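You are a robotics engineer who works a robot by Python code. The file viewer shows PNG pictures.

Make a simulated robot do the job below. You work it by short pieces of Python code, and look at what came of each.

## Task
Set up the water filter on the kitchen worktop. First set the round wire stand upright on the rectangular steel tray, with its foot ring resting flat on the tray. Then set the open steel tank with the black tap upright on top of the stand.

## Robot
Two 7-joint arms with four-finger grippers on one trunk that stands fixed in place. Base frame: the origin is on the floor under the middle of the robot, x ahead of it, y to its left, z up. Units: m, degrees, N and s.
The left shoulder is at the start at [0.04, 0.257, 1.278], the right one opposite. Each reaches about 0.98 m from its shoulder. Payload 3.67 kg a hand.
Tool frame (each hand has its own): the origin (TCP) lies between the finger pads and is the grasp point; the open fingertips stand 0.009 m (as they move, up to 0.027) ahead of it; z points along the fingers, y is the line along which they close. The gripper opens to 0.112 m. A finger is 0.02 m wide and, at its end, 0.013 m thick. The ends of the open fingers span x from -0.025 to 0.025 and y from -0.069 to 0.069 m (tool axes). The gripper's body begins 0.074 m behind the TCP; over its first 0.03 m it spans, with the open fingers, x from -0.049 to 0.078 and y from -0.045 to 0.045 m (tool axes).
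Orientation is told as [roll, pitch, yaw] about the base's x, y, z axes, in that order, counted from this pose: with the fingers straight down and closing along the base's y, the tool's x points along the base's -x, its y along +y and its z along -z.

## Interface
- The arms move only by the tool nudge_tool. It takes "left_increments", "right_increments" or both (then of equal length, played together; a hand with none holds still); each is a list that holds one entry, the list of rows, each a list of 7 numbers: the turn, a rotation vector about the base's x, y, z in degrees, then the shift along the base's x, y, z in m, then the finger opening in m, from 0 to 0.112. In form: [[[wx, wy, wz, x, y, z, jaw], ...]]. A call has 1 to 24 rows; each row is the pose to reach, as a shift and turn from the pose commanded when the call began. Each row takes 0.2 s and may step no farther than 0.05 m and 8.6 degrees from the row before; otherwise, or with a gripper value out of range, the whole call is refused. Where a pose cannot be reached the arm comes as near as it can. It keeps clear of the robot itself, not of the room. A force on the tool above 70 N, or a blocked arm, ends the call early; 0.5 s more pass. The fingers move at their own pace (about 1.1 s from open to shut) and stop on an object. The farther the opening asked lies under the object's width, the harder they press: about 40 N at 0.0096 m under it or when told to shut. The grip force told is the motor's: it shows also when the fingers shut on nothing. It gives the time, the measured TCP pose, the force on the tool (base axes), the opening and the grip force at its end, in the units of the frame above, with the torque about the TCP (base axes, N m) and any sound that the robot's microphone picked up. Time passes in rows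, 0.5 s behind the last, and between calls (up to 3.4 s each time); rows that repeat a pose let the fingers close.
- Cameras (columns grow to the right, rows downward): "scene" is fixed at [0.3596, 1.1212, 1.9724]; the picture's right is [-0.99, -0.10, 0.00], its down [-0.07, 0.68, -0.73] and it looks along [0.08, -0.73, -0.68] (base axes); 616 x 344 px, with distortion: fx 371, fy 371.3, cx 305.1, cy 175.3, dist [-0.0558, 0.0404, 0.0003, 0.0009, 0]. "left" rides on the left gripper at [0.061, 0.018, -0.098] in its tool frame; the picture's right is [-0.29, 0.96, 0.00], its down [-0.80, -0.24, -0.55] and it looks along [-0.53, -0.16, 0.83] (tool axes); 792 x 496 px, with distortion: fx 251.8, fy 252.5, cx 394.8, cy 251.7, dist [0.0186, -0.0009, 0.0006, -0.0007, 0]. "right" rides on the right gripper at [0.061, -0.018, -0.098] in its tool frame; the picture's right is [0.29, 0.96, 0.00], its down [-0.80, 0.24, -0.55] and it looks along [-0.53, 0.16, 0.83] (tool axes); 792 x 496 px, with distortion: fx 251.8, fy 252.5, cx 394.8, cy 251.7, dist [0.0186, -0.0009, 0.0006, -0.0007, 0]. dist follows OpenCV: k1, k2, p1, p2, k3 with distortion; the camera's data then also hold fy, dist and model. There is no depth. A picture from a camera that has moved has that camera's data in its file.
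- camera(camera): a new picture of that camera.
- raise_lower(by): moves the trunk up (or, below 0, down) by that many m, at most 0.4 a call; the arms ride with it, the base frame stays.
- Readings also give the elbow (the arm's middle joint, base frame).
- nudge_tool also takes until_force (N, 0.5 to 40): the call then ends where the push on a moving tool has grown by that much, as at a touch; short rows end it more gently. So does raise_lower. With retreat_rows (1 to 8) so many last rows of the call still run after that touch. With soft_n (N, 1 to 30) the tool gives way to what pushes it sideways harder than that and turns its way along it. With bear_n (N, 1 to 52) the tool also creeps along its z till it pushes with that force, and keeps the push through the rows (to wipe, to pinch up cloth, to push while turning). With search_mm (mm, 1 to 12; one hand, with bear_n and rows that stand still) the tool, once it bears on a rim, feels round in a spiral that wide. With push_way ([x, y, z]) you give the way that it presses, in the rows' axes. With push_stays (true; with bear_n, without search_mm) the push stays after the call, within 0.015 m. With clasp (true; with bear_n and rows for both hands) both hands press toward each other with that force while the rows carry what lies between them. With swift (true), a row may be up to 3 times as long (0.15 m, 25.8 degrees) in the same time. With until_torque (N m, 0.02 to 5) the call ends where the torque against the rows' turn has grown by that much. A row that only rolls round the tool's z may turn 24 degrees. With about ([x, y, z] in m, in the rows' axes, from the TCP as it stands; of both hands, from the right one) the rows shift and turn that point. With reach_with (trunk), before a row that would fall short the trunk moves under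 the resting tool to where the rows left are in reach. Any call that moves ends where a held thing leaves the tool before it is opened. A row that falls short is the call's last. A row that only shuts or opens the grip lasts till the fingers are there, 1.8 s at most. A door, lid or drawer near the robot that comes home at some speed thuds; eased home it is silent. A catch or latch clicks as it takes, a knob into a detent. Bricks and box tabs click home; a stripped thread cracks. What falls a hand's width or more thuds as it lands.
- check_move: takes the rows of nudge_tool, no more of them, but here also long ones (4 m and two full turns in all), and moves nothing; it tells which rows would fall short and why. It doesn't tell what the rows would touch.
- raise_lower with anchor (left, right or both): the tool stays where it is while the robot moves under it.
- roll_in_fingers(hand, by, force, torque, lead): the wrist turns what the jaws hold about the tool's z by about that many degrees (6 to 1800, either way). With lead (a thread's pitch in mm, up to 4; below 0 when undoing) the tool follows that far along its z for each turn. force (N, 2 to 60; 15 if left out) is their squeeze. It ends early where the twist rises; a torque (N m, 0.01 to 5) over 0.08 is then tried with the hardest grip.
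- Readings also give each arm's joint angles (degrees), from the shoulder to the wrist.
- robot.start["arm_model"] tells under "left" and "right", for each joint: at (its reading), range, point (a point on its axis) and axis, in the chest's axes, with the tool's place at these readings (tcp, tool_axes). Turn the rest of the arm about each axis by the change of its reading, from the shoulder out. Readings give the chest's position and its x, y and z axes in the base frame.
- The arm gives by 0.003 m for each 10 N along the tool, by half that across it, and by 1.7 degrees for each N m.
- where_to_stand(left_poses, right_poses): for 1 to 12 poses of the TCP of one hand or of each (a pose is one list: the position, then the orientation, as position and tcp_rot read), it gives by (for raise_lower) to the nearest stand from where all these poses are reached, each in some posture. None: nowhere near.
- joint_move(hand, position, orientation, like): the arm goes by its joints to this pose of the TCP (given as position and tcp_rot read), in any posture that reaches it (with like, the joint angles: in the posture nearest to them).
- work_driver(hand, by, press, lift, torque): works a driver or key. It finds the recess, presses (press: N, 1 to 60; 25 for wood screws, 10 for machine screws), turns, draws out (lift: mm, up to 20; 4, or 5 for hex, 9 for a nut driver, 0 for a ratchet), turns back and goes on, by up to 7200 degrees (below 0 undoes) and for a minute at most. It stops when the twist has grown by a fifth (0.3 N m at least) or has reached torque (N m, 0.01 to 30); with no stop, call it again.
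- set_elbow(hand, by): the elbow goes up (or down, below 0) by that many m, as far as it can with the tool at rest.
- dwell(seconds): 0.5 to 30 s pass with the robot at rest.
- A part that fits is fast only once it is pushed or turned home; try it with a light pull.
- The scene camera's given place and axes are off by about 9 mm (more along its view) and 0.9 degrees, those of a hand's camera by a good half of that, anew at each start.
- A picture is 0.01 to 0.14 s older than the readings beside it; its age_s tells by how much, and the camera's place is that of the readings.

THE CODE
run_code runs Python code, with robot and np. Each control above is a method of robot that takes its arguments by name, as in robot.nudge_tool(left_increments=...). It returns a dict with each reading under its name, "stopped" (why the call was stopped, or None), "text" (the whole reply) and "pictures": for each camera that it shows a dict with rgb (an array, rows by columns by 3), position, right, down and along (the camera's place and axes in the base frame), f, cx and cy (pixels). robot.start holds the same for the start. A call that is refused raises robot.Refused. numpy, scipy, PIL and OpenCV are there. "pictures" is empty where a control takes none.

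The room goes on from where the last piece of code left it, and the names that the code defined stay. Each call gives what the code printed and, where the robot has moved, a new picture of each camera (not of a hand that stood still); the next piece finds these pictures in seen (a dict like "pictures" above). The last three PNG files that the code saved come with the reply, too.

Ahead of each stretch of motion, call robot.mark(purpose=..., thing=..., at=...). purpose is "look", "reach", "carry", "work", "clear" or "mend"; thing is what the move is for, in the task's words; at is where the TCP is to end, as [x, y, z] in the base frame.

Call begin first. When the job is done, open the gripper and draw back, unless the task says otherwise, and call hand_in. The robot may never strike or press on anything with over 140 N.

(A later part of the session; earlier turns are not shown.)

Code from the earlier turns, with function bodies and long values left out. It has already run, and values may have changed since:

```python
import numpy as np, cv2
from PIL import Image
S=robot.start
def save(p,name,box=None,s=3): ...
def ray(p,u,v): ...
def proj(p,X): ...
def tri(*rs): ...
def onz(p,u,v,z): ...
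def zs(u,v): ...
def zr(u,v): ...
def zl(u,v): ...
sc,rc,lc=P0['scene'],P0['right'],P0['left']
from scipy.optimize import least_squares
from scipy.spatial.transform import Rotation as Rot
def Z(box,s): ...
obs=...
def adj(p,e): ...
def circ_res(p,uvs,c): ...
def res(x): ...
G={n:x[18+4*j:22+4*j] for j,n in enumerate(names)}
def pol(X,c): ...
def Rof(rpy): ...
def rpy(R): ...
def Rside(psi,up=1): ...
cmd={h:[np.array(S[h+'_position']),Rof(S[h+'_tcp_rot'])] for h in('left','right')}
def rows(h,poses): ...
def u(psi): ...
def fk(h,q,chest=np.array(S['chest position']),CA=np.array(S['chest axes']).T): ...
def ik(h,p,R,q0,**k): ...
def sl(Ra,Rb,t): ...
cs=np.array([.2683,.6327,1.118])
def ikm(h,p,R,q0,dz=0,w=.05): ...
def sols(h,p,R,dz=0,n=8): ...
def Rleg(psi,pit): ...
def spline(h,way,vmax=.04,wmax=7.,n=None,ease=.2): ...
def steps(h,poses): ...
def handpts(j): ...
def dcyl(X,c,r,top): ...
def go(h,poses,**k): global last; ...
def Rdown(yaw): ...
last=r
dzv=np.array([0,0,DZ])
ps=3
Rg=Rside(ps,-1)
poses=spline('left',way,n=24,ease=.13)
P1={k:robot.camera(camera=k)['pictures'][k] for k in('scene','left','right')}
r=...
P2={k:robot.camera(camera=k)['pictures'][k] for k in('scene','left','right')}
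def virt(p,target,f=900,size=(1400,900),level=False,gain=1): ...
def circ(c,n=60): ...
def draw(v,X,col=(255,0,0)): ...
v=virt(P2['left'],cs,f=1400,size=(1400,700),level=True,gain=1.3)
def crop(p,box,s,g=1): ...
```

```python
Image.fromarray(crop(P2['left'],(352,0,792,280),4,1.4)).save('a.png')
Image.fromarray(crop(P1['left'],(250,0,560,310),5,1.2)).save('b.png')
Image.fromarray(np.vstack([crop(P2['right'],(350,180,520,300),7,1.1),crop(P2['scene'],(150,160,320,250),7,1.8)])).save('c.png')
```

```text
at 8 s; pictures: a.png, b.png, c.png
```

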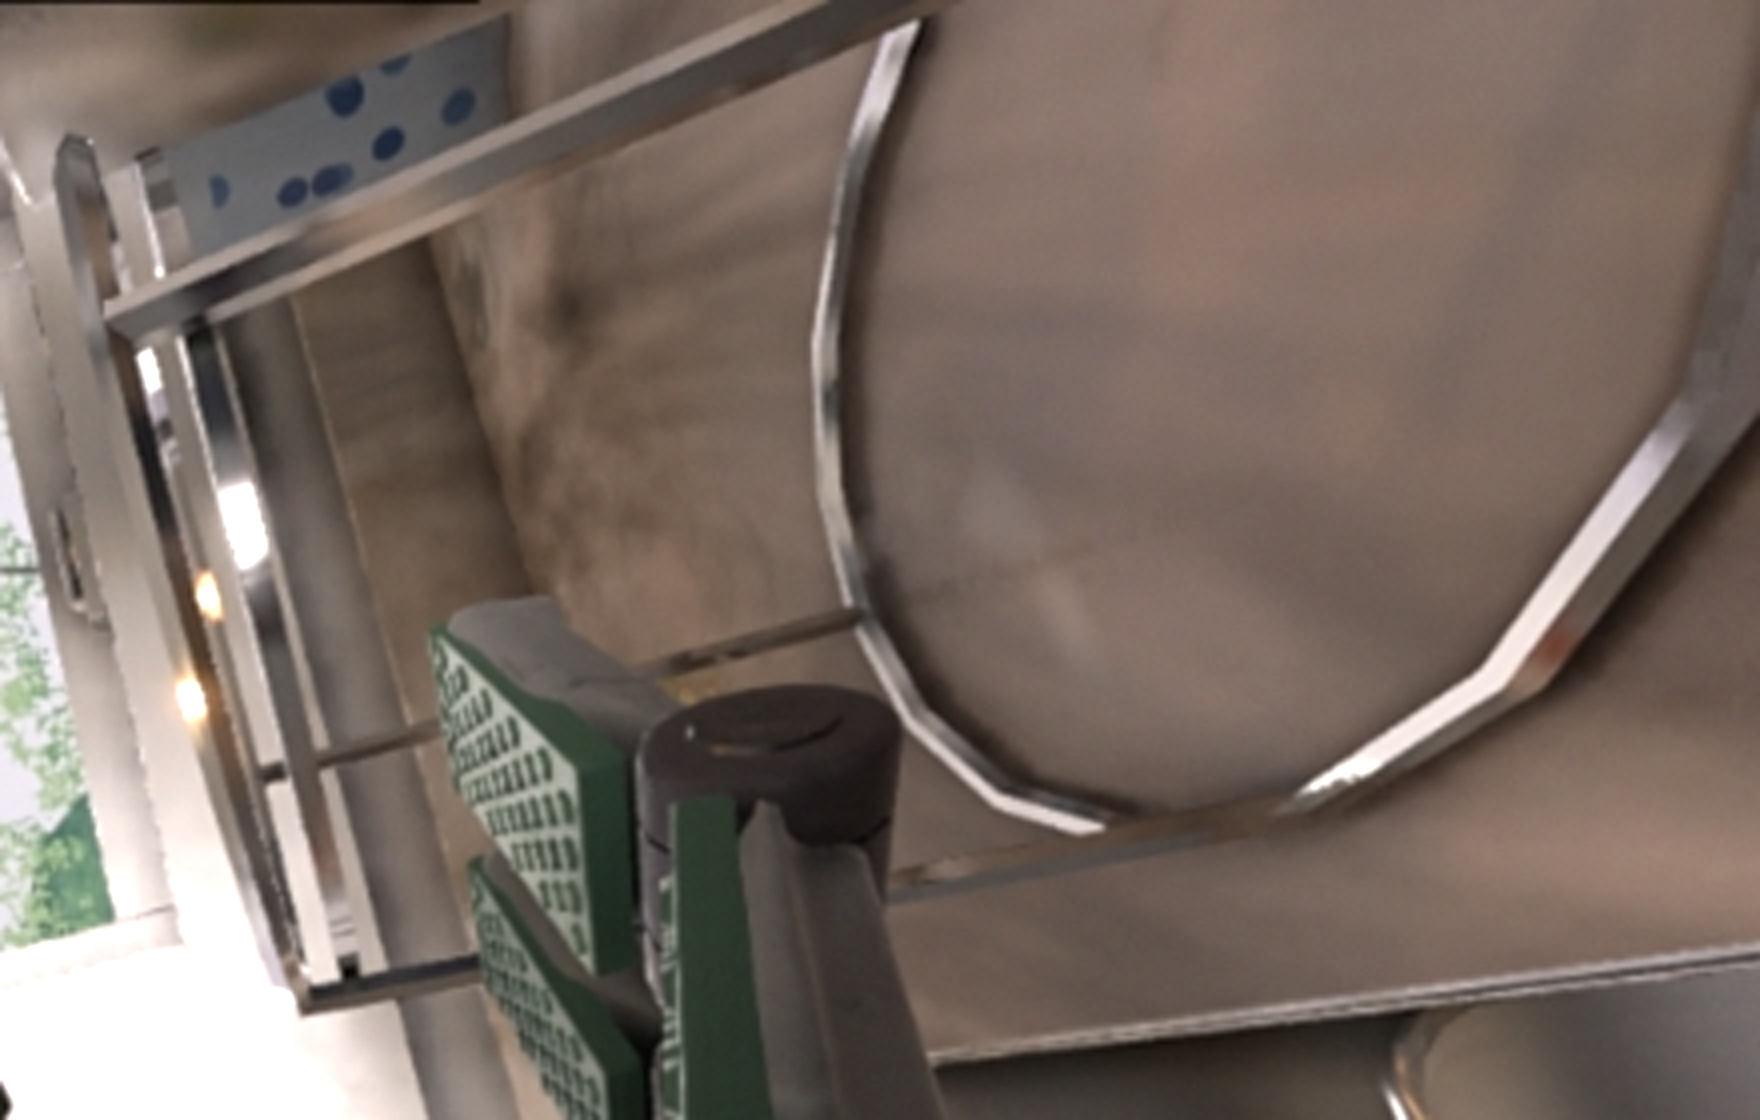

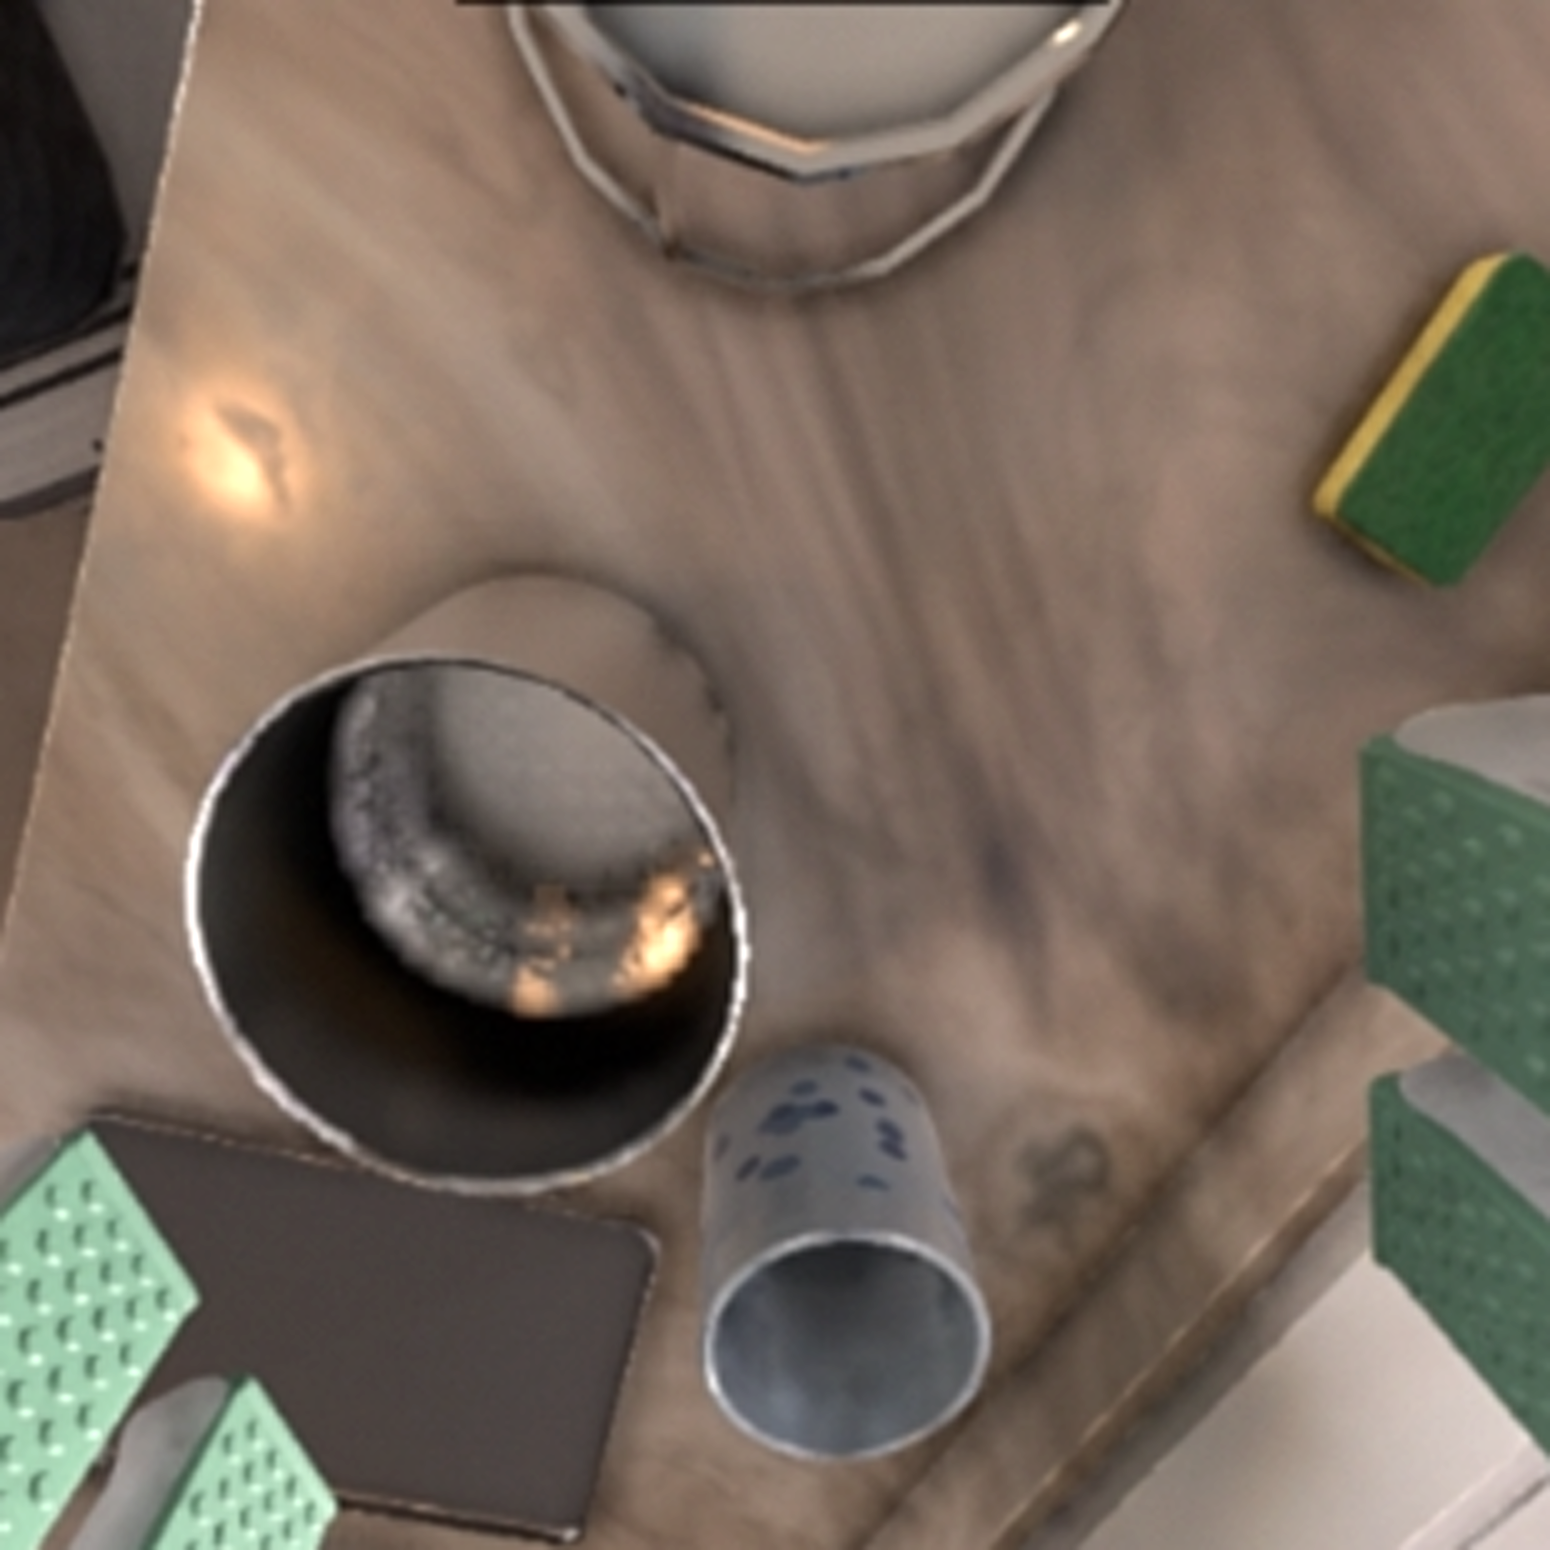

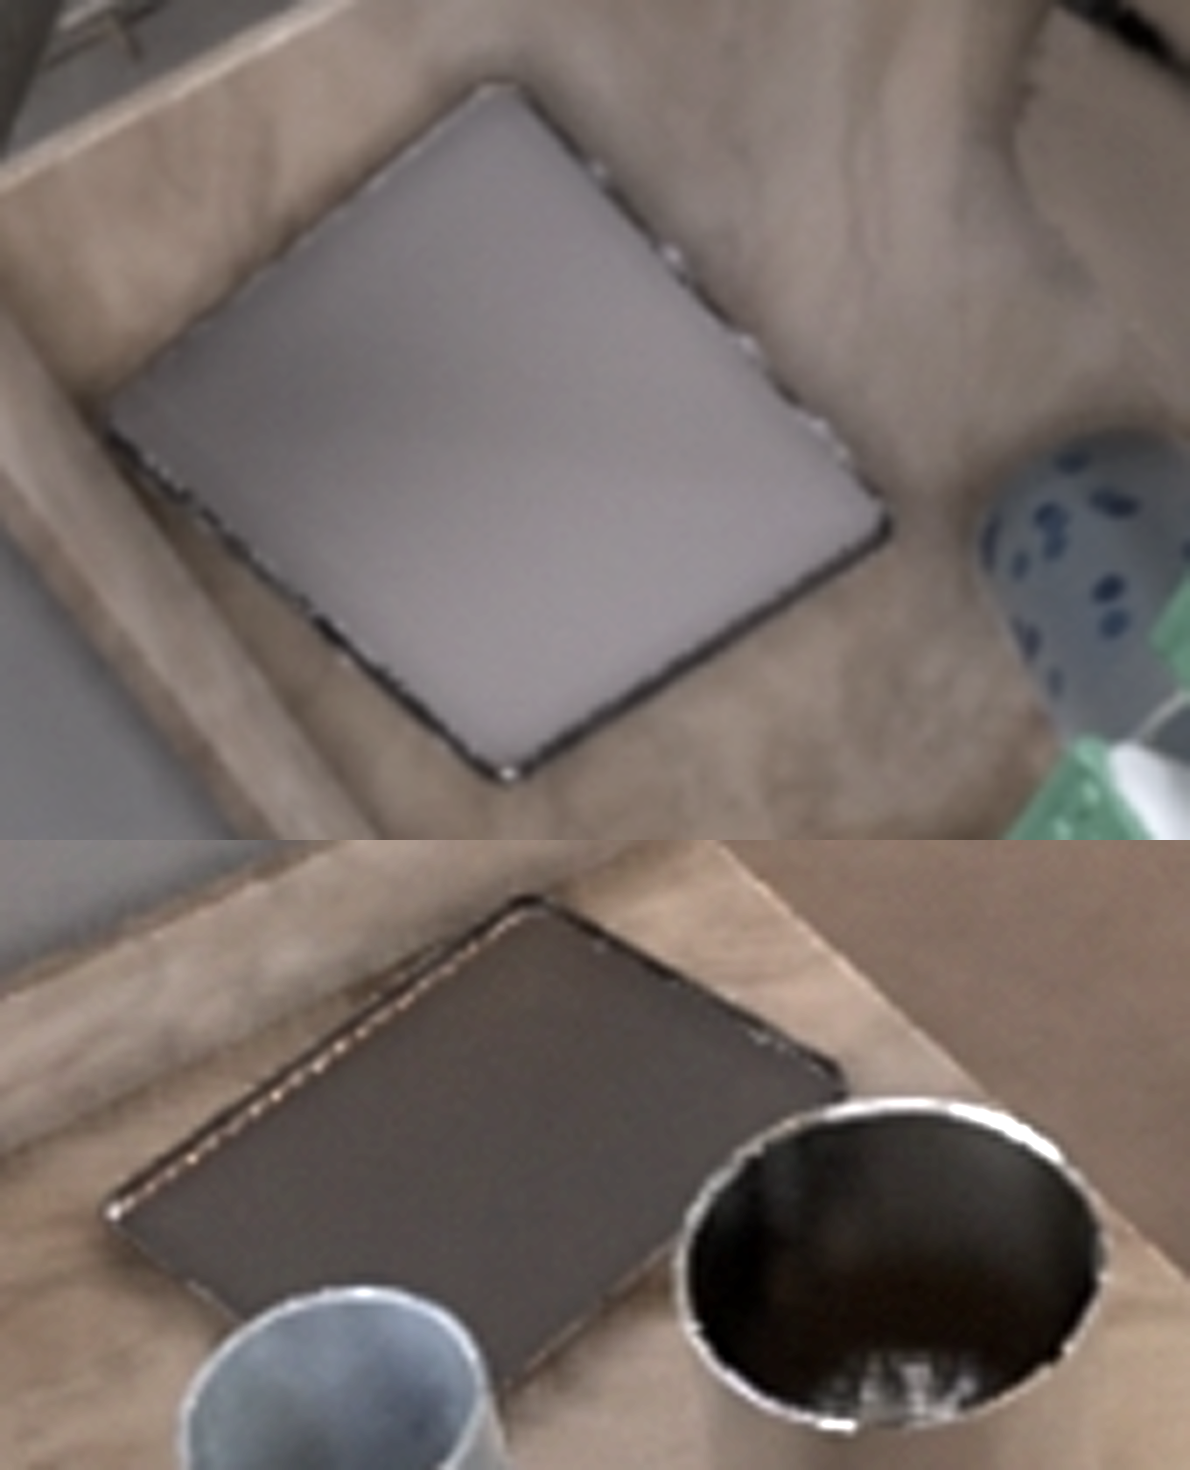

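```python
def cadj(p,e):
    A=np.array([p['right'],p['down'],p['along']]).T;A=Rot.from_matrix(A).as_matrix();B=A@Rot.from_rotvec(e[3:]).as_matrix()
    q=dict(p);q['position']=p['position']+A@e[:3];q['right'],q['down'],q['along']=B.T;return q
def proj(p,X):
    c=(np.atleast_2d(X)-p['position'])@np.array([p['right'],p['down'],p['along']]).T;X=c[:,0]/c[:,2];Y=c[:,1]/c[:,2];k1,k2,p1,p2,_=p['dist'];r2=X*X+Y*Y;rr=np.minimum(r2,6);g=1+k1*rr+k2*rr*rr
    return np.c_[(X*g+2*p1*X*Y+p2*(r2+2*X*X))*p['f']+p['cx'],(Y*g+p1*(r2+2*Y*Y)+2*p2*X*Y)*p['fy']+p['cy']]
def toolcam(p,pos,R):
    q=dict(p);q['position']=R.T@(p['position']-pos)
    for k in('right','down','along'):q[k]=R.T@p[k]
    return q
TL=toolcam(lc,np.array(S['left_position']),Rof(S['left_tcp_rot']));TR=toolcam(rc,np.array(S['right_position']),Rof(S['right_tcp_rot']))
V={'s':(sc,'es'),'r':(rc,'er'),'l':(lc,'el'),'l1':(P1['left'],'el'),'l2':(P2['left'],'el'),'r2':(P2['right'],'er'),'TL':(TL,'el'),'TR':(TR,'er')}
def M(z,L):return np.array([z(*q) for q in L])
zA=Z((352,0),4);zB=Z((250,0),5);zC=Z((350,180),7);zD=Z((150,160-120),7);zE=Z((580,60),7)
v2=virt(P2['left'],cs,f=1400,size=(1400,700),level=True)
def zV(a,b):o,d=ray(v2,a,b);return proj(P2['left'],o+d)[0]
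vert={'top':[(k,np.array(a)) for k,a in obs['top']]+[('l1',M(zB,[(672,118),(805,162),(950,135),(1068,42)])),('r2',M(zE,[(590,740),(620,818),(710,870),(820,878),(975,838),(1390,150),(1455,220),(1455,345),(1400,495)]))],
      'foot':[('r',np.array(obs['foot'][0][1])),('l',np.array(obs['foot'][1][1][:5])),('s',np.array(obs['foot'][2][1])),('l1',M(zB,[(582,162),(668,250),(770,290),(880,268),(975,198)])),
              ('l2',M(zA,[(858,160),(826,340),(830,495),(862,615),(916,725),(1000,795),(1515,683),(1735,395)])),('r2',M(zE,[(115,610),(150,695),(220,742),(318,748),(770,280),(745,175),(675,128),(300,255),(178,385)]))]}
curves={'tank':[(k,np.array(a)) for k,a in obs['tank']]+[('l1',M(zB,[(192,890),(225,765),(310,685),(440,655),(560,685),(670,770),(730,880),(738,990),(690,1105),(600,1170),(480,1188),(340,1140),(230,1030)])),('s',M(zD,[(850,1108),(920,1105),(1000,1120),(1075,1180)]))],
 'cup':[(k,np.array(a)) for k,a in obs['cup']]+[('l1',M(zB,[(708,1345),(750,1265),(850,1235),(945,1265),(987,1335),(945,1420),(840,1457),(745,1425)]))],
 'top':[('l2',M(zV,[(400,280),(700,276),(950,277),(1222,292),(650,313),(900,313),(172,296)]))],
 'tray':[('r2',M(zC,[(380,180),(200,330),(600,170),(820,425),(800,592),(600,722),(400,695),(200,510)])),('s',M(zD,[(220,1125),(430,965),(620,948),(780,1045),(190,1285),(600,1310)])),('l1',M(zB,[(180,1125),(300,1155),(590,1218),(640,1310),(600,1470),(500,1528),(380,1508)]))]}
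pads=[]
def addpad(view,box,off,side,w,zk,L):
    z=Z(box,6)
    for (f_,tip,outer),q in L.items():pads.append((view,side,w,zk,f_,tip,outer,z(q[0]-off,q[1])))
addpad('TL',(190,215),0,-1,.1121,0,{(1,1,1):(462,72),(1,1,0):(598,268),(1,0,1):(75,485),(1,0,0):(305,712),(-1,1,0):(663,366),(-1,1,1):(765,520),(-1,0,0):(412,825),(-1,0,1):(576,985)})
addpad('TL',(505,135),840,1,.1121,0,{(1,1,1):(945,88),(1,1,0):(952,365),(1,0,1):(1458,315),(-1,1,0):(955,487),(-1,1,1):(961,703)})
addpad('TL',(245,185),0,-1,.0694,1,{(1,1,1):(428,102),(1,1,0):(530,297),(1,0,1):(215,402),(1,0,0):(375,634),(-1,1,0):(577,395),(-1,1,1):(657,548),(-1,0,0):(445,762),(-1,0,1):(560,920)})
addpad('TL',(425,140),840,1,.0694,1,{(1,1,1):(1045,104),(1,1,0):(1090,350),(1,0,1):(1268,312),(1,0,0):(1295,622),(-1,1,0):(1104,455),(-1,1,1):(1135,648),(-1,0,0):(1311,768),(-1,0,1):(1328,985)})
addpad('TR',(190,155),0,-1,.1123,0,{(1,1,1):(645,102),(1,1,0):(630,358),(1,0,1):(270,385),(-1,1,0):(617,478),(-1,1,1):(603,678)})
addpad('TR',(480,230),840,1,.1123,0,{(1,1,1):(1180,62),(1,1,0):(1045,248),(1,0,1):(1578,488),(1,0,0):(1348,684),(-1,1,0):(985,337),(-1,1,1):(884,487),(-1,0,0):(1247,800),(-1,0,1):(1087,940)})
def gon(cx,cy,z,r,ph):t=ph+np.arange(16)*np.pi/8;return np.c_[cx+r*np.cos(t),cy+r*np.sin(t),np.full(16,z)]
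def rect(c,n=40):
    a=np.array([np.cos(c[3]),np.sin(c[3]),0]);b=np.array([-a[1],a[0],0]);K=[c[:3]+i*a*c[4]/2+j*b*c[5]/2 for i,j in((1,1),(-1,1),(-1,-1),(1,-1),(1,1))]
    return np.vstack([np.linspace(K[i],K[i+1],n,endpoint=False) for i in range(4)])
def cres(p,X,uv):
    pr=proj(p,X);d=np.roll(pr,-1,0)-pr;w=uv[:,None]-pr[None];t=np.clip((w*d).sum(2)/(d*d).sum(1),0,1);e=w-t[...,None]*d;n=np.linalg.norm(e,axis=2);i=n.argmin(1);k=np.arange(len(uv))
    return n[k,i]*np.sign(d[i,0]*e[k,i,1]-d[i,1]*e[k,i,0])
def vres(p,X,uv):
    w=proj(p,X)[None]-uv[:,None];return w[np.arange(len(uv)),np.linalg.norm(w,axis=2).argmin(1)].ravel()
def solve(par,fun):
    ks=list(par);sz=np.cumsum([0]+[len(par[k]) for k in ks]);un=lambda x:{k:x[sz[i]:sz[i+1]] for i,k in enumerate(ks)}
    f=least_squares(lambda x:np.concatenate(fun(un(x))),np.concatenate([np.array(par[k],float) for k in ks]),loss='soft_l1',x_scale=.01,f_scale=1.5)
    sd=un(np.sqrt(np.diag(np.linalg.pinv(f.jac.T@f.jac))));o=un(f.x);print('cost',round(f.cost,1),len(f.fun))
    for k in ks:print(k,o[k],'+-',sd[k])
    return o
def base_res(q):
    Cm={k:cadj(p,q[e]) for k,(p,e) in V.items()};r=[]
    for k,f_ in(('es',1),('er',.55),('el',.55)):r+=[q[k][:3]/(.0055*f_),q[k][3:]/(np.radians(.52)*f_)]
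    s=q['stand'];Gm={'top':gon(s[0],s[1],s[2],s[3],s[6]),'foot':gon(s[0],s[1],s[4],s[5],s[6]),'tank':circ(q['tank'],120),'cup':circ(q['cup'],120),'tray':rect(q['tray'])}
    for n in vert:
        for k,uv in vert[n]:r.append(vres(Cm[k],Gm[n],uv)/(1.6 if k=='l2' else 1))
    for n in curves:
        for k,uv in curves[n]:r.append(cres(Cm[k],Gm[n],uv)/.6)
    xo,xi,z0,z1,L,dy=q['pad']
    for view,side,w,zk,f_,tip,outer,uv in pads:
        r.append((proj(Cm[view],np.array([f_*(xo if outer else xi),side*(w/2+dy),(z0,z1)[zk]-(0 if tip else L)]))[0]-uv)/1.)
    r.append((q['pad'][[0,2,5]]-[.025,.009,0])/[.0005,.0007,.0007])
    return r
Q=solve(dict(es=np.zeros(6),er=np.zeros(6),el=np.zeros(6),stand=[.2683,.6327,1.118,.094,.924,.105,.04],tank=G['tank'],cup=G['cup'],tray=[.7915,.2127,.93,np.radians(60),.318,.258],pad=[.025,.005,.009,.02,.035,0]),base_res)
print([round(float(np.sqrt((a**2).mean())),1) for a in base_res(Q)])
print(cadj(TL,Q['el'])['position'],cadj(TR,Q['er'])['position'])
```

```text
cost 160.5 380
es [-0.0029  0.0041 -0.0154 -0.0046 -0.0011 -0.0011] +- [0.0038 0.0039 0.0031 0.0036 0.0034 0.003 ]
er [-0.0052 -0.0048 -0.001   0.009  -0.0077  0.0002] +- [0.0002 0.0005 0.0009 0.0016 0.001  0.0013]
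el [-0.0006  0.0006  0.0035  0.0014 -0.0019  0.0079] +- [0.0002 0.0004 0.0008 0.0014 0.0017 0.0015]
stand [0.2669 0.6362 1.114  0.0959 0.9153 0.1066 0.0328] +- [0.0007 0.0006 0.0003 0.0004 0.0008 0.0004 0.0028]
tank [0.5162 0.444  1.1418 0.0889] +- [0.0006 0.0005 0.0008 0.0003]
cup [0.7427 0.5174 1.1008 0.0618] +- [0.0018 0.0009 0.002  0.0005]
tray [0.7949 0.2085 0.9188 1.0194 0.3241 0.2652] +- [0.0018 0.0013 0.0023 0.0076 0.0018 0.0017]
pad [0.0249 0.0054 0.0088 0.0232 0.0456 0.0012] +- [0.0002 0.0002 0.0006 0.0007 0.0004 0.0003]
[1.7, 0.3, 1.4, 1.4, 0.7, 1.0, 0.6, 1.0, 1.5, 1.8, 1.5, 1.0, 0.6, 0.7, 0.5, 0.8, 0.9, 0.6, 0.9, 0.9, 0.7, 0.5, 1.0, 0.7, 0.9, 1.0, 0.4, 0.5, 0.6, 1.1, 1.4, 0.8, 0.5, 1.4, 1.4, 0.4, 0.8, 1.7, 1.5, 0.9, 1.1, 1.3, 0.7, 0.5, 0.6, 1.4, 0.5, 0.2, 1.5, 2.2, 1.4, 1.6, 1.6, 1.8, 0.8, 1.4, 2.0, 2.0, 0.5, 1.3, 3.4, 1.1, 2.3, 0.5, 1.2, 0.9, 1.4, 0.8, 0.9, 0.6, 1.3, 1.0]
[ 0.0594  0.0155 -0.0951] [ 0.0652 -0.0259 -0.0976]
at 8 s; pictures: none, as the robot has not moved
```

```python
L2=cadj(P2['left'],Q['el']);st=Q['stand']
def oncyl(p,uv,c,r):
    o,d=ray(p,*uv);w=o[:2]-c[:2];a=d[:2]@d[:2];b=w@d[:2];t=(-b-np.sqrt(max(0,b*b-a*(w@w-r*r))))/a;return o+t*d
for nm,q,r_ in(('ringtop',(700,249),.096),('ringtop',(950,251),.096),('ringbot',(700,303),.096),('platetop',(700,363),.092),('platebot',(700,402),.092),('platebot',(400,399),.092),('plate edge',(1199,375),0),('ring edge',(1240,292),0)):
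    X=oncyl(L2,zV(*q),st,r_);print(nm,X,pol(X,st))
X=oncyl(L2,zV(1198,500),Q['tank'],0);print('tank wall',X,pol(X,Q['tank']))
X=oncyl(L2,zV(1192,230),Q['tank'],0);print('tank rim',X,pol(X,Q['tank']))
print(cmd['left'][0],last['left_position'])
```

```text
ringtop [0.1755 0.6068 1.1172] (np.float64(-162.2), np.float64(0.096))
ringtop [0.1906 0.5779 1.1171] (np.float64(-142.6), np.float64(0.096))
ringbot [0.1755 0.6068 1.1105] (np.float64(-162.2), np.float64(0.096))
platetop [0.1793 0.608  1.1031] (np.float64(-162.2), np.float64(0.092))
platebot [0.1793 0.6081 1.0982] (np.float64(-162.2), np.float64(0.092))
platebot [0.1757 0.6482 1.0986] (np.float64(172.5), np.float64(0.092))
plate edge [0.2616 0.5439 1.0997] (np.float64(-93.3), np.float64(0.0924))
ring edge [0.2587 0.5376 1.1136] (np.float64(-94.8), np.float64(0.0989))
tank wall [0.5209 0.5298 1.0512] (np.float64(86.8), np.float64(0.0859))
tank rim [0.5208 0.5311 1.1443] (np.float64(86.9), np.float64(0.0872))
[0.1035 0.6241 1.12  ] [0.1013, 0.6212, 1.1227]
at 8 s; pictures: none, as the robot has not moved
```

```python
def off(h):return np.array(last[h+'_position'])-cmd[h][0]
cs=np.array([st[0],st[1],1.1083]);g=cs-.085*u(ps)-off('left')
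poses=spline('left',[(g-.045*u(ps)+[0,0,.001],Rg,.062),(g,Rg,.05)],vmax=.025);print(steps('left',poses))
poses+=[(g,Rg,0.)]
r=go('left',poses)
```

```text
(5, np.float64(0.020450036226821153), np.float64(9.927321244145989e-15))
time_s: 9.9
left_position: [0.1837, 0.6317, 1.1109]
left_tcp_rot: [-88.7, 0.0, 93.0]
left_force: [0.4, 0.2, 3.6]
left_ft_torque: [0.08, 0.68, 0.03]
left_width: 0.0187
left_gripper_force: 40.2
left_joint angles: [-17.4, -10.2, 89.9, 116.0, 104.8, -82.6, 15.3]
left_elbow: [-0.0666, 0.2264, 1.0449]
right_position: [0.4294, 0.0133, 1.5801]
right_tcp_rot: [-0.2, 0.1, 0.0]
right_force: [-0.3, -0.9, -0.1]
right_ft_torque: [-0.01, 0.01, -0.02]
right_width: 0.1123
right_gripper_force: 0.1
right_joint angles: [132.1, 15.2, -82.1, 75.8, -51.9, 115.2, -107.7]
right_elbow: [0.2967, -0.3193, 1.6149]
left joints allow a turn about the tool's z of: [190.0, -190.0]
trunk travel left (down, up): [-0.499, 0.015]
chest position: [0.0029, 0.0011, 1.378]
chest axes: [[1.0, 0.0, -0.0022], [0.0, 1.0, -0.0009], [0.0022, 0.0009, 1.0]]
at 10 s; pictures: scene, left
```

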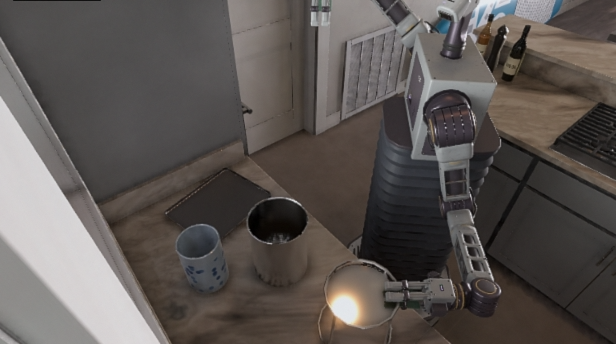

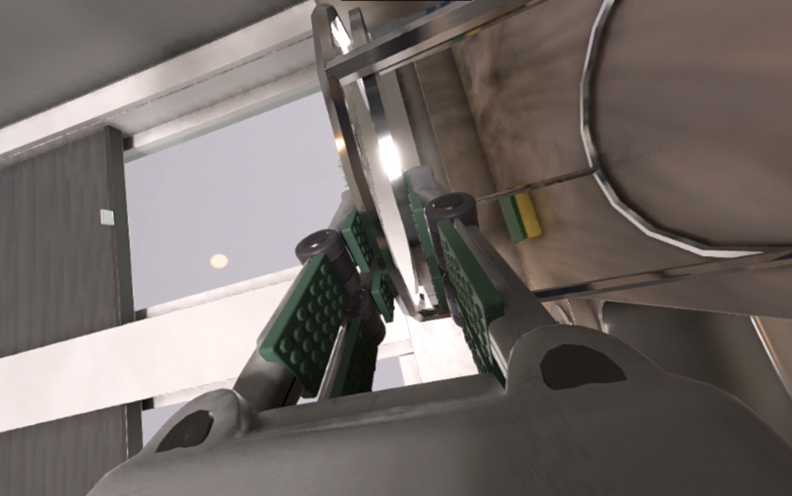

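```python
P3=dict(seen);r3=last
tc=np.array([Q['tray'][0],Q['tray'][1],0])
robot.mark(purpose='carry',thing='round wire stand',at=list(map(float,tc-.085*u(10)+[0,0,1.112])))
g0=cmd['left'][0].copy()
poses=spline('left',[(g0+[0,0,.05],Rg,0),(g0+[.01,0,.13],Rg,0)],vmax=.025);poses=[(p,R,0.) for p,R,_ in poses];print(steps('left',poses))
r=go('left',poses)
```

```text
(7, np.float64(0.022612752120701924), np.float64(1.647217341158401e-15))
time_s: 11.8
left_position: [0.1923, 0.6347, 1.2377]
left_tcp_rot: [-89.4, 0.0, 93.0]
left_force: [0.0, 0.8, -7.0]
left_ft_torque: [0.02, 0.61, 0.02]
left_width: 0.0184
left_gripper_force: 39.5
left_joint angles: [-19.7, -2.5, 93.3, 127.2, 106.2, -79.2, 34.1]
left_elbow: [-0.0812, 0.2756, 1.047]
right_position: [0.4305, 0.0128, 1.5814]
right_tcp_rot: [-0.2, 0.1, 0.0]
right_force: [-0.3, -0.4, 0.6]
right_ft_torque: [0.0, 0.02, 0.02]
right_width: 0.1123
right_gripper_force: 0.0
right_joint angles: [132.1, 15.4, -82.1, 75.9, -51.8, 115.3, -107.7]
right_elbow: [0.293, -0.3216, 1.6109]
left joints allow a turn about the tool's z of: [210.0, -160.0]
trunk travel left (down, up): [-0.499, 0.015]
chest position: [0.0031, 0.0038, 1.3764]
chest axes: [[1.0, 0.0, -0.0025], [0.0, 1.0, -0.0022], [0.0025, 0.0022, 1.0]]
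at 12 s; pictures: scene, left
```

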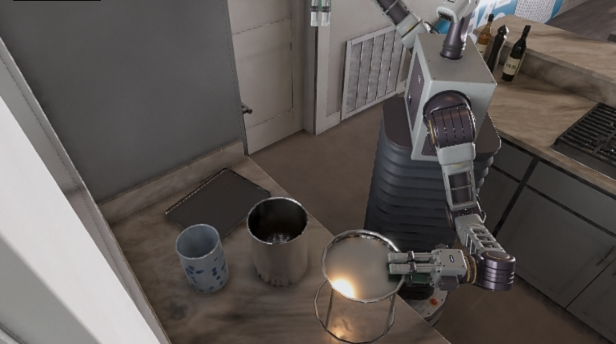

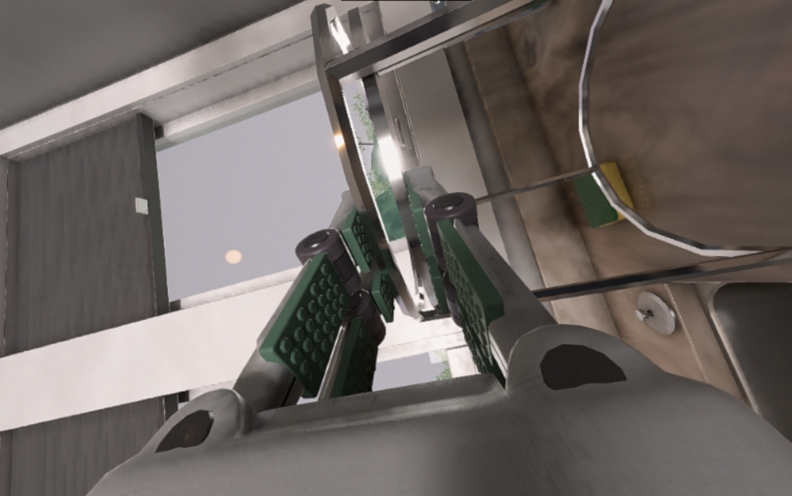

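```python
P4=dict(seen);r4=last
w2=[((.315,.64,1.335),3),((.45,.61,1.38),3),((.6,.535,1.382),3),((.72,.39,1.382),6),((.785,.245,1.35),10),((tc[0],tc[1],1.26),10)]
poses=spline('left',[(np.array(c)-.085*u(p_),Rside(p_,-1),0) for c,p_ in w2],vmax=.045,ease=.15);print(steps('left',poses))
cl=[]
for p,R,_ in poses:
    c=p+.085*R[:,2];X=circ([c[0],c[1],c[2]-.2,.11]);cl.append((dcyl(X,Q['tank'],.09,1.145),dcyl(X,Q['cup'],.063,1.103)))
print(np.min(cl,0));t=robot.check_move(left_increments=[rows('left',poses)])['text'];print(t)
if np.min(cl)>.025 and t.startswith('every'):r=go('left',poses)
```

```text
(24, np.float64(0.0424502669151444), np.float64(1.1430626528437575))
[0.033 0.076]
every row is in reach
time_s: 17.6
left_position: [0.7104, 0.1923, 1.263]
left_tcp_rot: [-89.9, 0.3, 100.0]
left_force: [-0.1, 0.1, -6.7]
left_ft_torque: [-0.12, 0.63, 0.0]
left_width: 0.0184
left_gripper_force: 39.5
left_joint angles: [17.6, 6.9, -18.7, 112.9, -34.7, -49.0, 127.9]
left_elbow: [0.1746, 0.2898, 1.0535]
right_position: [0.4305, 0.0118, 1.5799]
right_tcp_rot: [-0.1, 0.1, 0.0]
right_force: [0.4, -0.2, -0.7]
right_ft_torque: [-0.02, 0.02, -0.01]
right_width: 0.1123
right_gripper_force: 0.0
right_joint angles: [132.3, 15.4, -81.9, 76.2, -51.6, 115.2, -107.2]
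right_elbow: [0.2943, -0.3184, 1.6164]
left joints allow a turn about the tool's z of: [360.0, -40.0]
trunk travel left (down, up): [-0.499, 0.015]
chest position: [0.0061, 0.0001, 1.3772]
chest axes: [[1.0, 0.0, -0.0051], [0.0, 1.0, -0.0006], [0.0051, 0.0006, 1.0]]
at 18 s; pictures: scene, left
```

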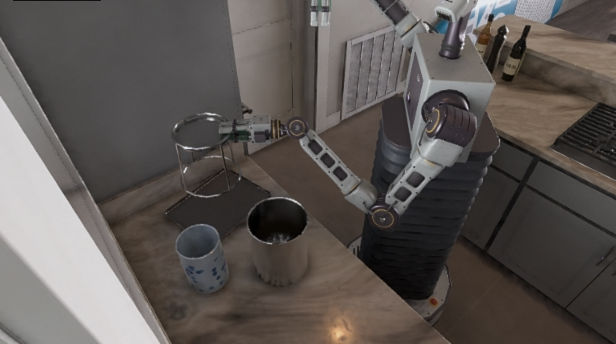

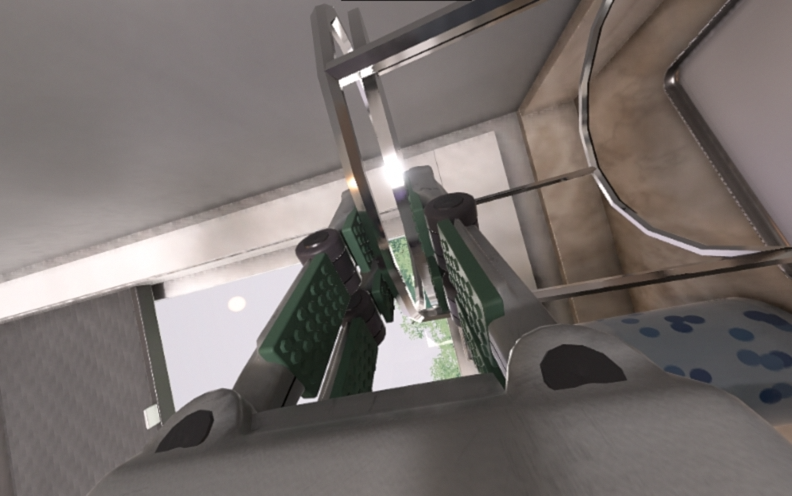

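```python
P5={k:robot.camera(camera=k)['pictures'][k] for k in('scene','left','right')};r5=last
Image.fromarray(crop(P5['left'],(292,0,792,340),3,1.3)).save('a.png')
Image.fromarray(crop(P5['right'],(350,180,560,360),7,1.1)).save('b.png')
Image.fromarray(crop(P5['scene'],(150,100,290,240),9,1.6)).save('c.png')
```

```text
at 18 s; pictures: a.png, b.png, c.png
```

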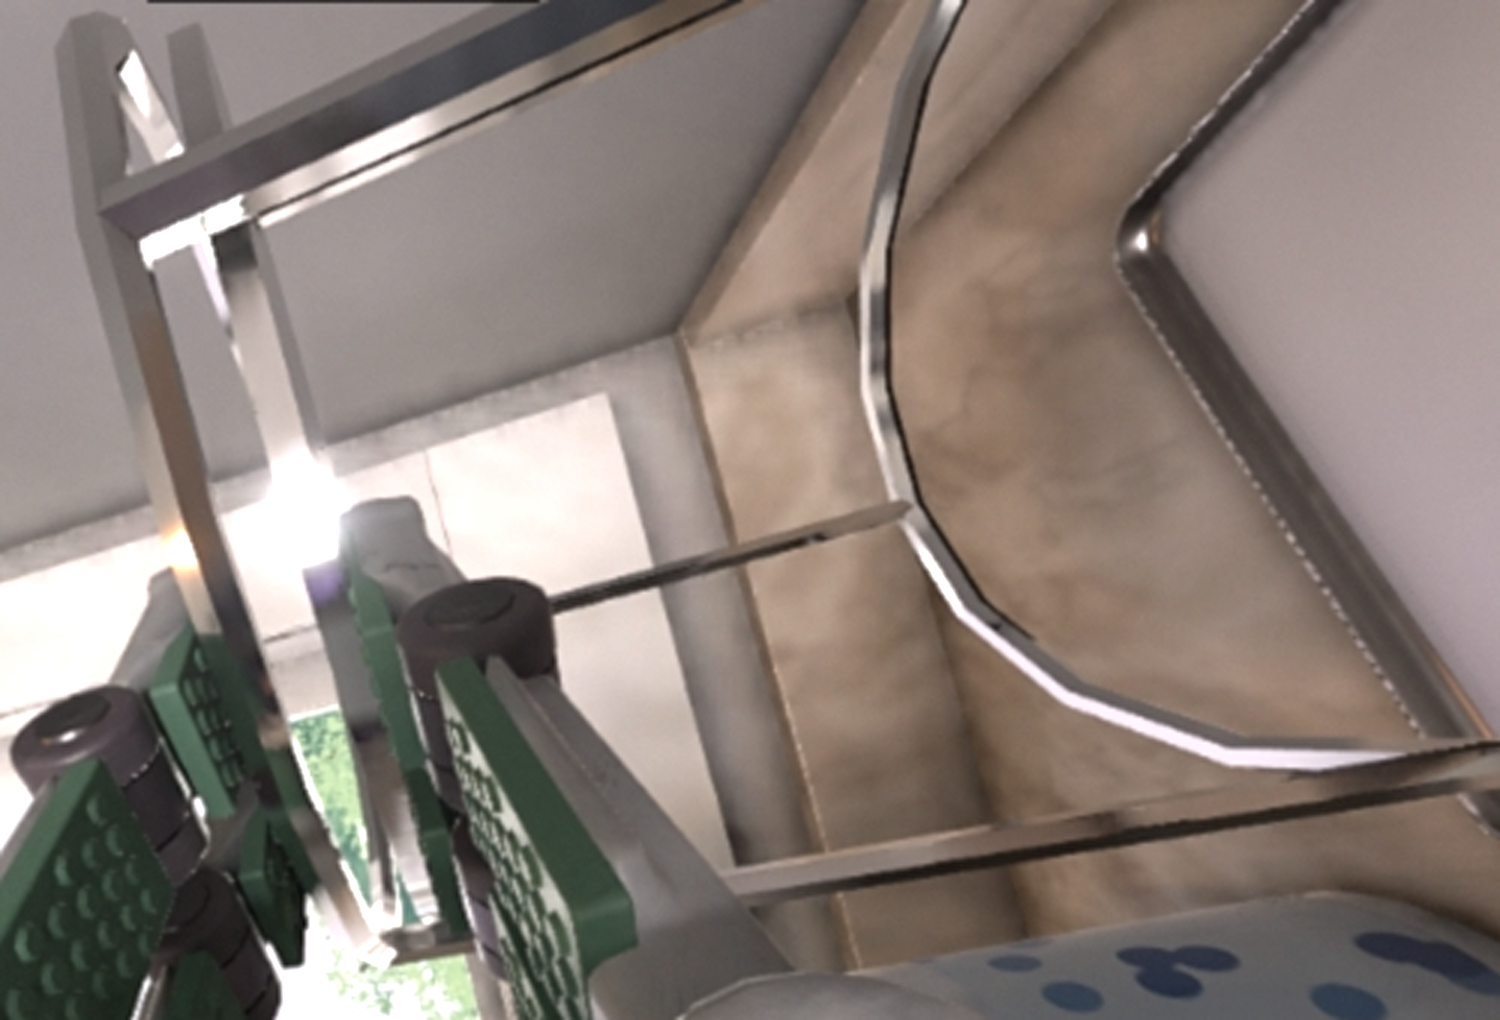

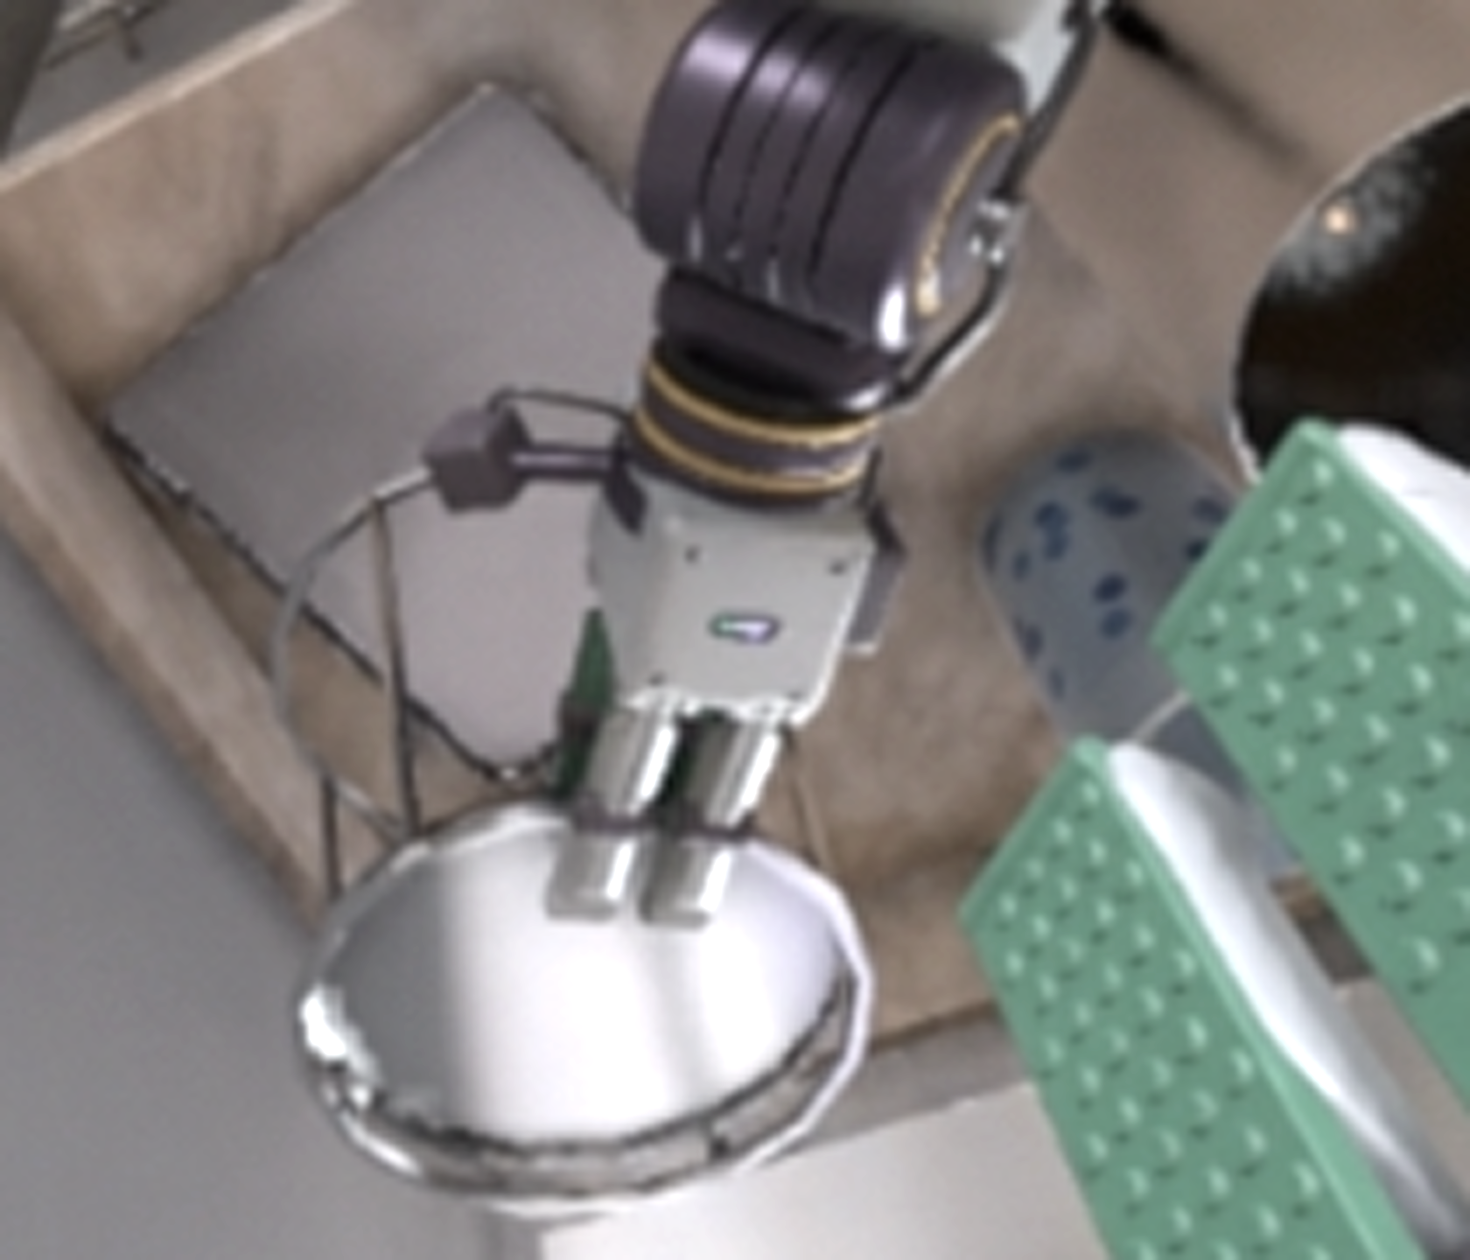

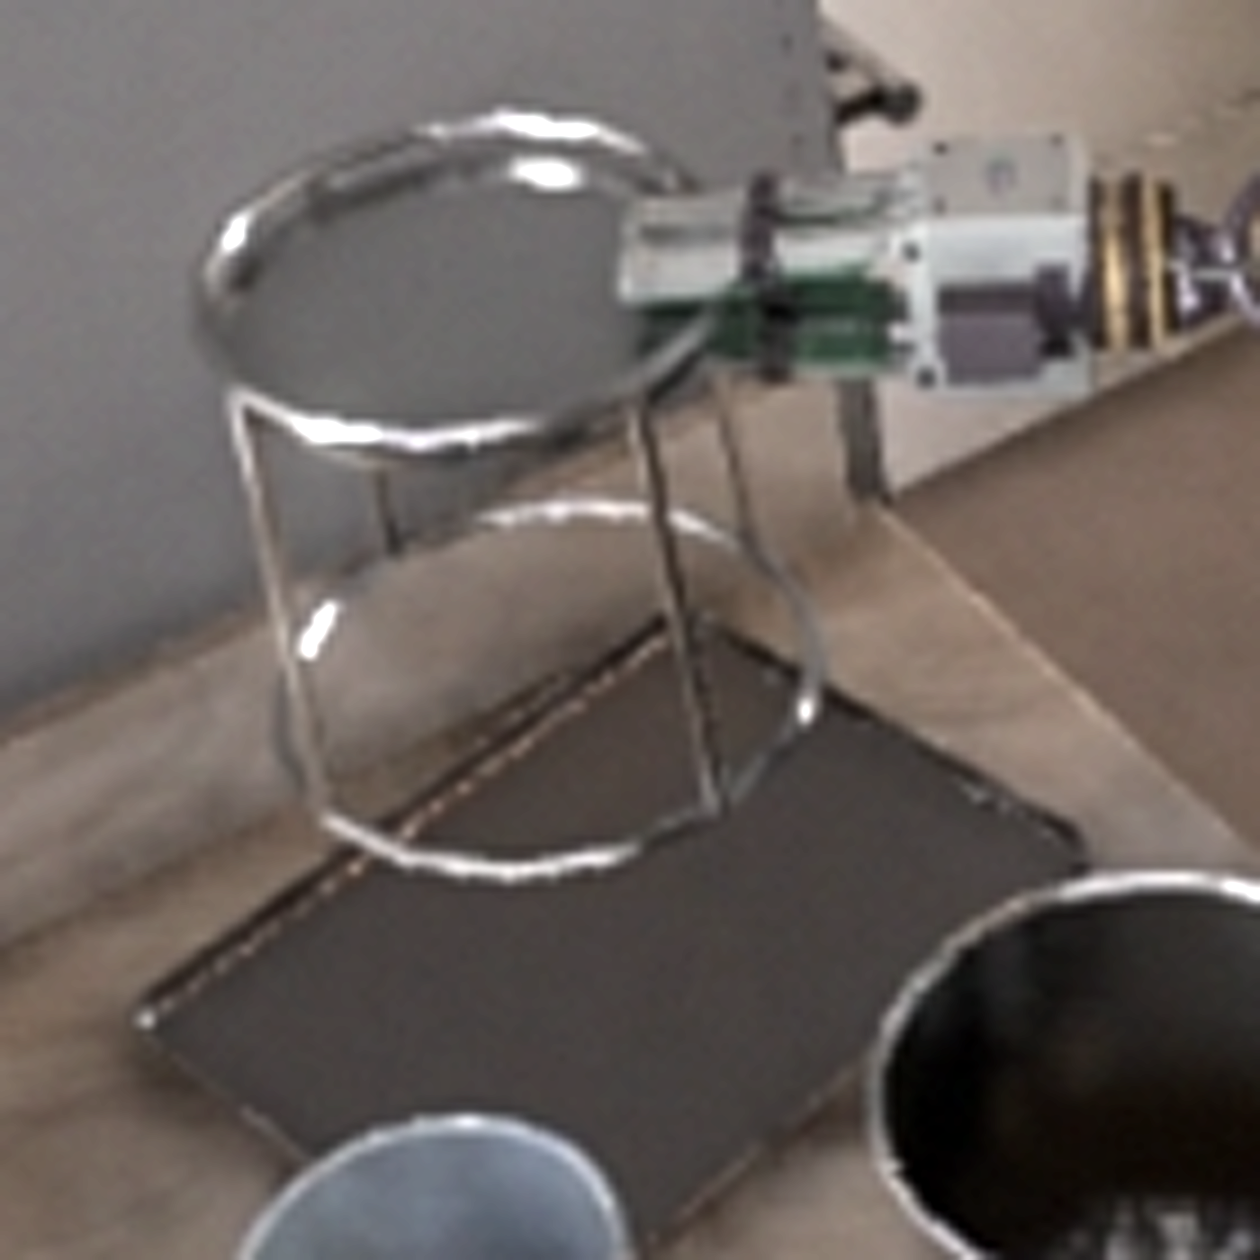

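```python
zA=Z((292,0),3);zB=Z((350,180),7);zC5=Z((150,100),9)
V['l5']=(P5['left'],'el');V['r5']=(P5['right'],'er')
curves['tray'].append(('l5',M(zA,[(1290,25),(1200,122),(1160,335),(1290,535),(1400,700)])))
def standpts(q,pose):
    s=q['stand'];R=Rot.from_rotvec(pose[3:]).as_matrix()
    return {'top':gon(0,0,0,s[3],0)@R.T+pose[:3],'foot':gon(0,0,s[4]-s[2],s[5],0)@R.T+pose[:3]}
H5v={'foot':[('l5',M(zA,[(912,92),(876,262),(877,398),(906,510),(968,608),(1068,693),(1228,750)])),('s',M(zC5,[(322,818),(715,808)])),('r5',M(zB,[(378,500)]))],'top':[('s',M(zC5,[(236,397)]))]}
H5c={'foot':[('s',M(zC5,[(520,514),(620,508),(700,527),(810,640),(806,710),(600,858),(500,872),(400,855),(318,632)])),('r5',M(zB,[(420,478),(310,570),(277,680),(350,800)]))],
 'top':[('s',M(zC5,[(235,232),(440,131),(540,124),(630,146),(330,430),(420,440),(520,426),(690,335)])),('r5',M(zB,[(490,820),(400,865),(312,1020),(390,1155),(520,1208),(700,1182),(810,1115),(862,1000),(830,890)])),('l5',M(zA,[(100,150),(150,380),(205,560),(340,900),(135,90),(208,265)]))]}
def extra(q,key,Hv,Hc):
    Gm=standpts(q,q[key]);r=[]
    for n in Hv:
        for k,uv in Hv[n]:r.append(vres(cadj(V[k][0],q[V[k][1]]),Gm[n],uv)/1.)
    for n in Hc:
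        for k,uv in Hc[n]:r.append(cres(cadj(V[k][0],q[V[k][1]]),Gm[n],uv)/(1.2 if k[0]=='l' else .6))
    return r
Q['h5']=np.array([.795,.208,1.268,0,0,.16])
Q=solve(Q,lambda q:base_res(q)+extra(q,'h5',H5v,H5c))
print([round(float(np.sqrt((a**2).mean())),1) for a in extra(Q,'h5',H5v,H5c)])
print('foot centre',standpts(Q,Q['h5'])['foot'].mean(0),'axis',Rot.from_rotvec(Q['h5'][3:]).as_matrix()[:,2])
```

```text
cost 188.7 443
es [-0.0019  0.0056 -0.0163 -0.003  -0.0016  0.0004] +- [0.0035 0.0036 0.0024 0.0032 0.003  0.0024]
er [-0.0053 -0.0047 -0.0019  0.0064 -0.0077 -0.002 ] +- [0.0002 0.0005 0.0008 0.0013 0.0009 0.001 ]
el [-0.0007  0.0008  0.0024  0.0003 -0.0006  0.0078] +- [0.0002 0.0005 0.0007 0.0013 0.0013 0.0014]
stand [0.2668 0.6365 1.114  0.0959 0.9137 0.1065 0.0337] +- [0.0006 0.0005 0.0003 0.0003 0.0006 0.0003 0.0026]
tank [0.5163 0.4442 1.1425 0.089 ] +- [0.0005 0.0005 0.0007 0.0003]
cup [0.7425 0.518  1.1026 0.0617] +- [0.0016 0.0008 0.0018 0.0004]
tray [0.7959 0.209  0.9217 1.0236 0.3246 0.2668] +- [0.0013 0.0009 0.0016 0.0047 0.0017 0.0013]
pad [0.025  0.0055 0.0083 0.0227 0.0458 0.0015] +- [0.0002 0.0002 0.0007 0.0008 0.0004 0.0003]
h5 [ 0.796   0.205   1.2696 -0.0027 -0.0183  0.1568] +- [0.0011 0.0009 0.0003 0.0033 0.0043 0.0057]
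[1.2, 0.7, 0.2, 0.3, 0.4, 1.5, 0.5, 1.2, 0.9]
foot centre [0.7996 0.2048 1.0694] axis [-0.0184  0.0013  0.9998]
at 18 s; pictures: none, as the robot has not moved
```

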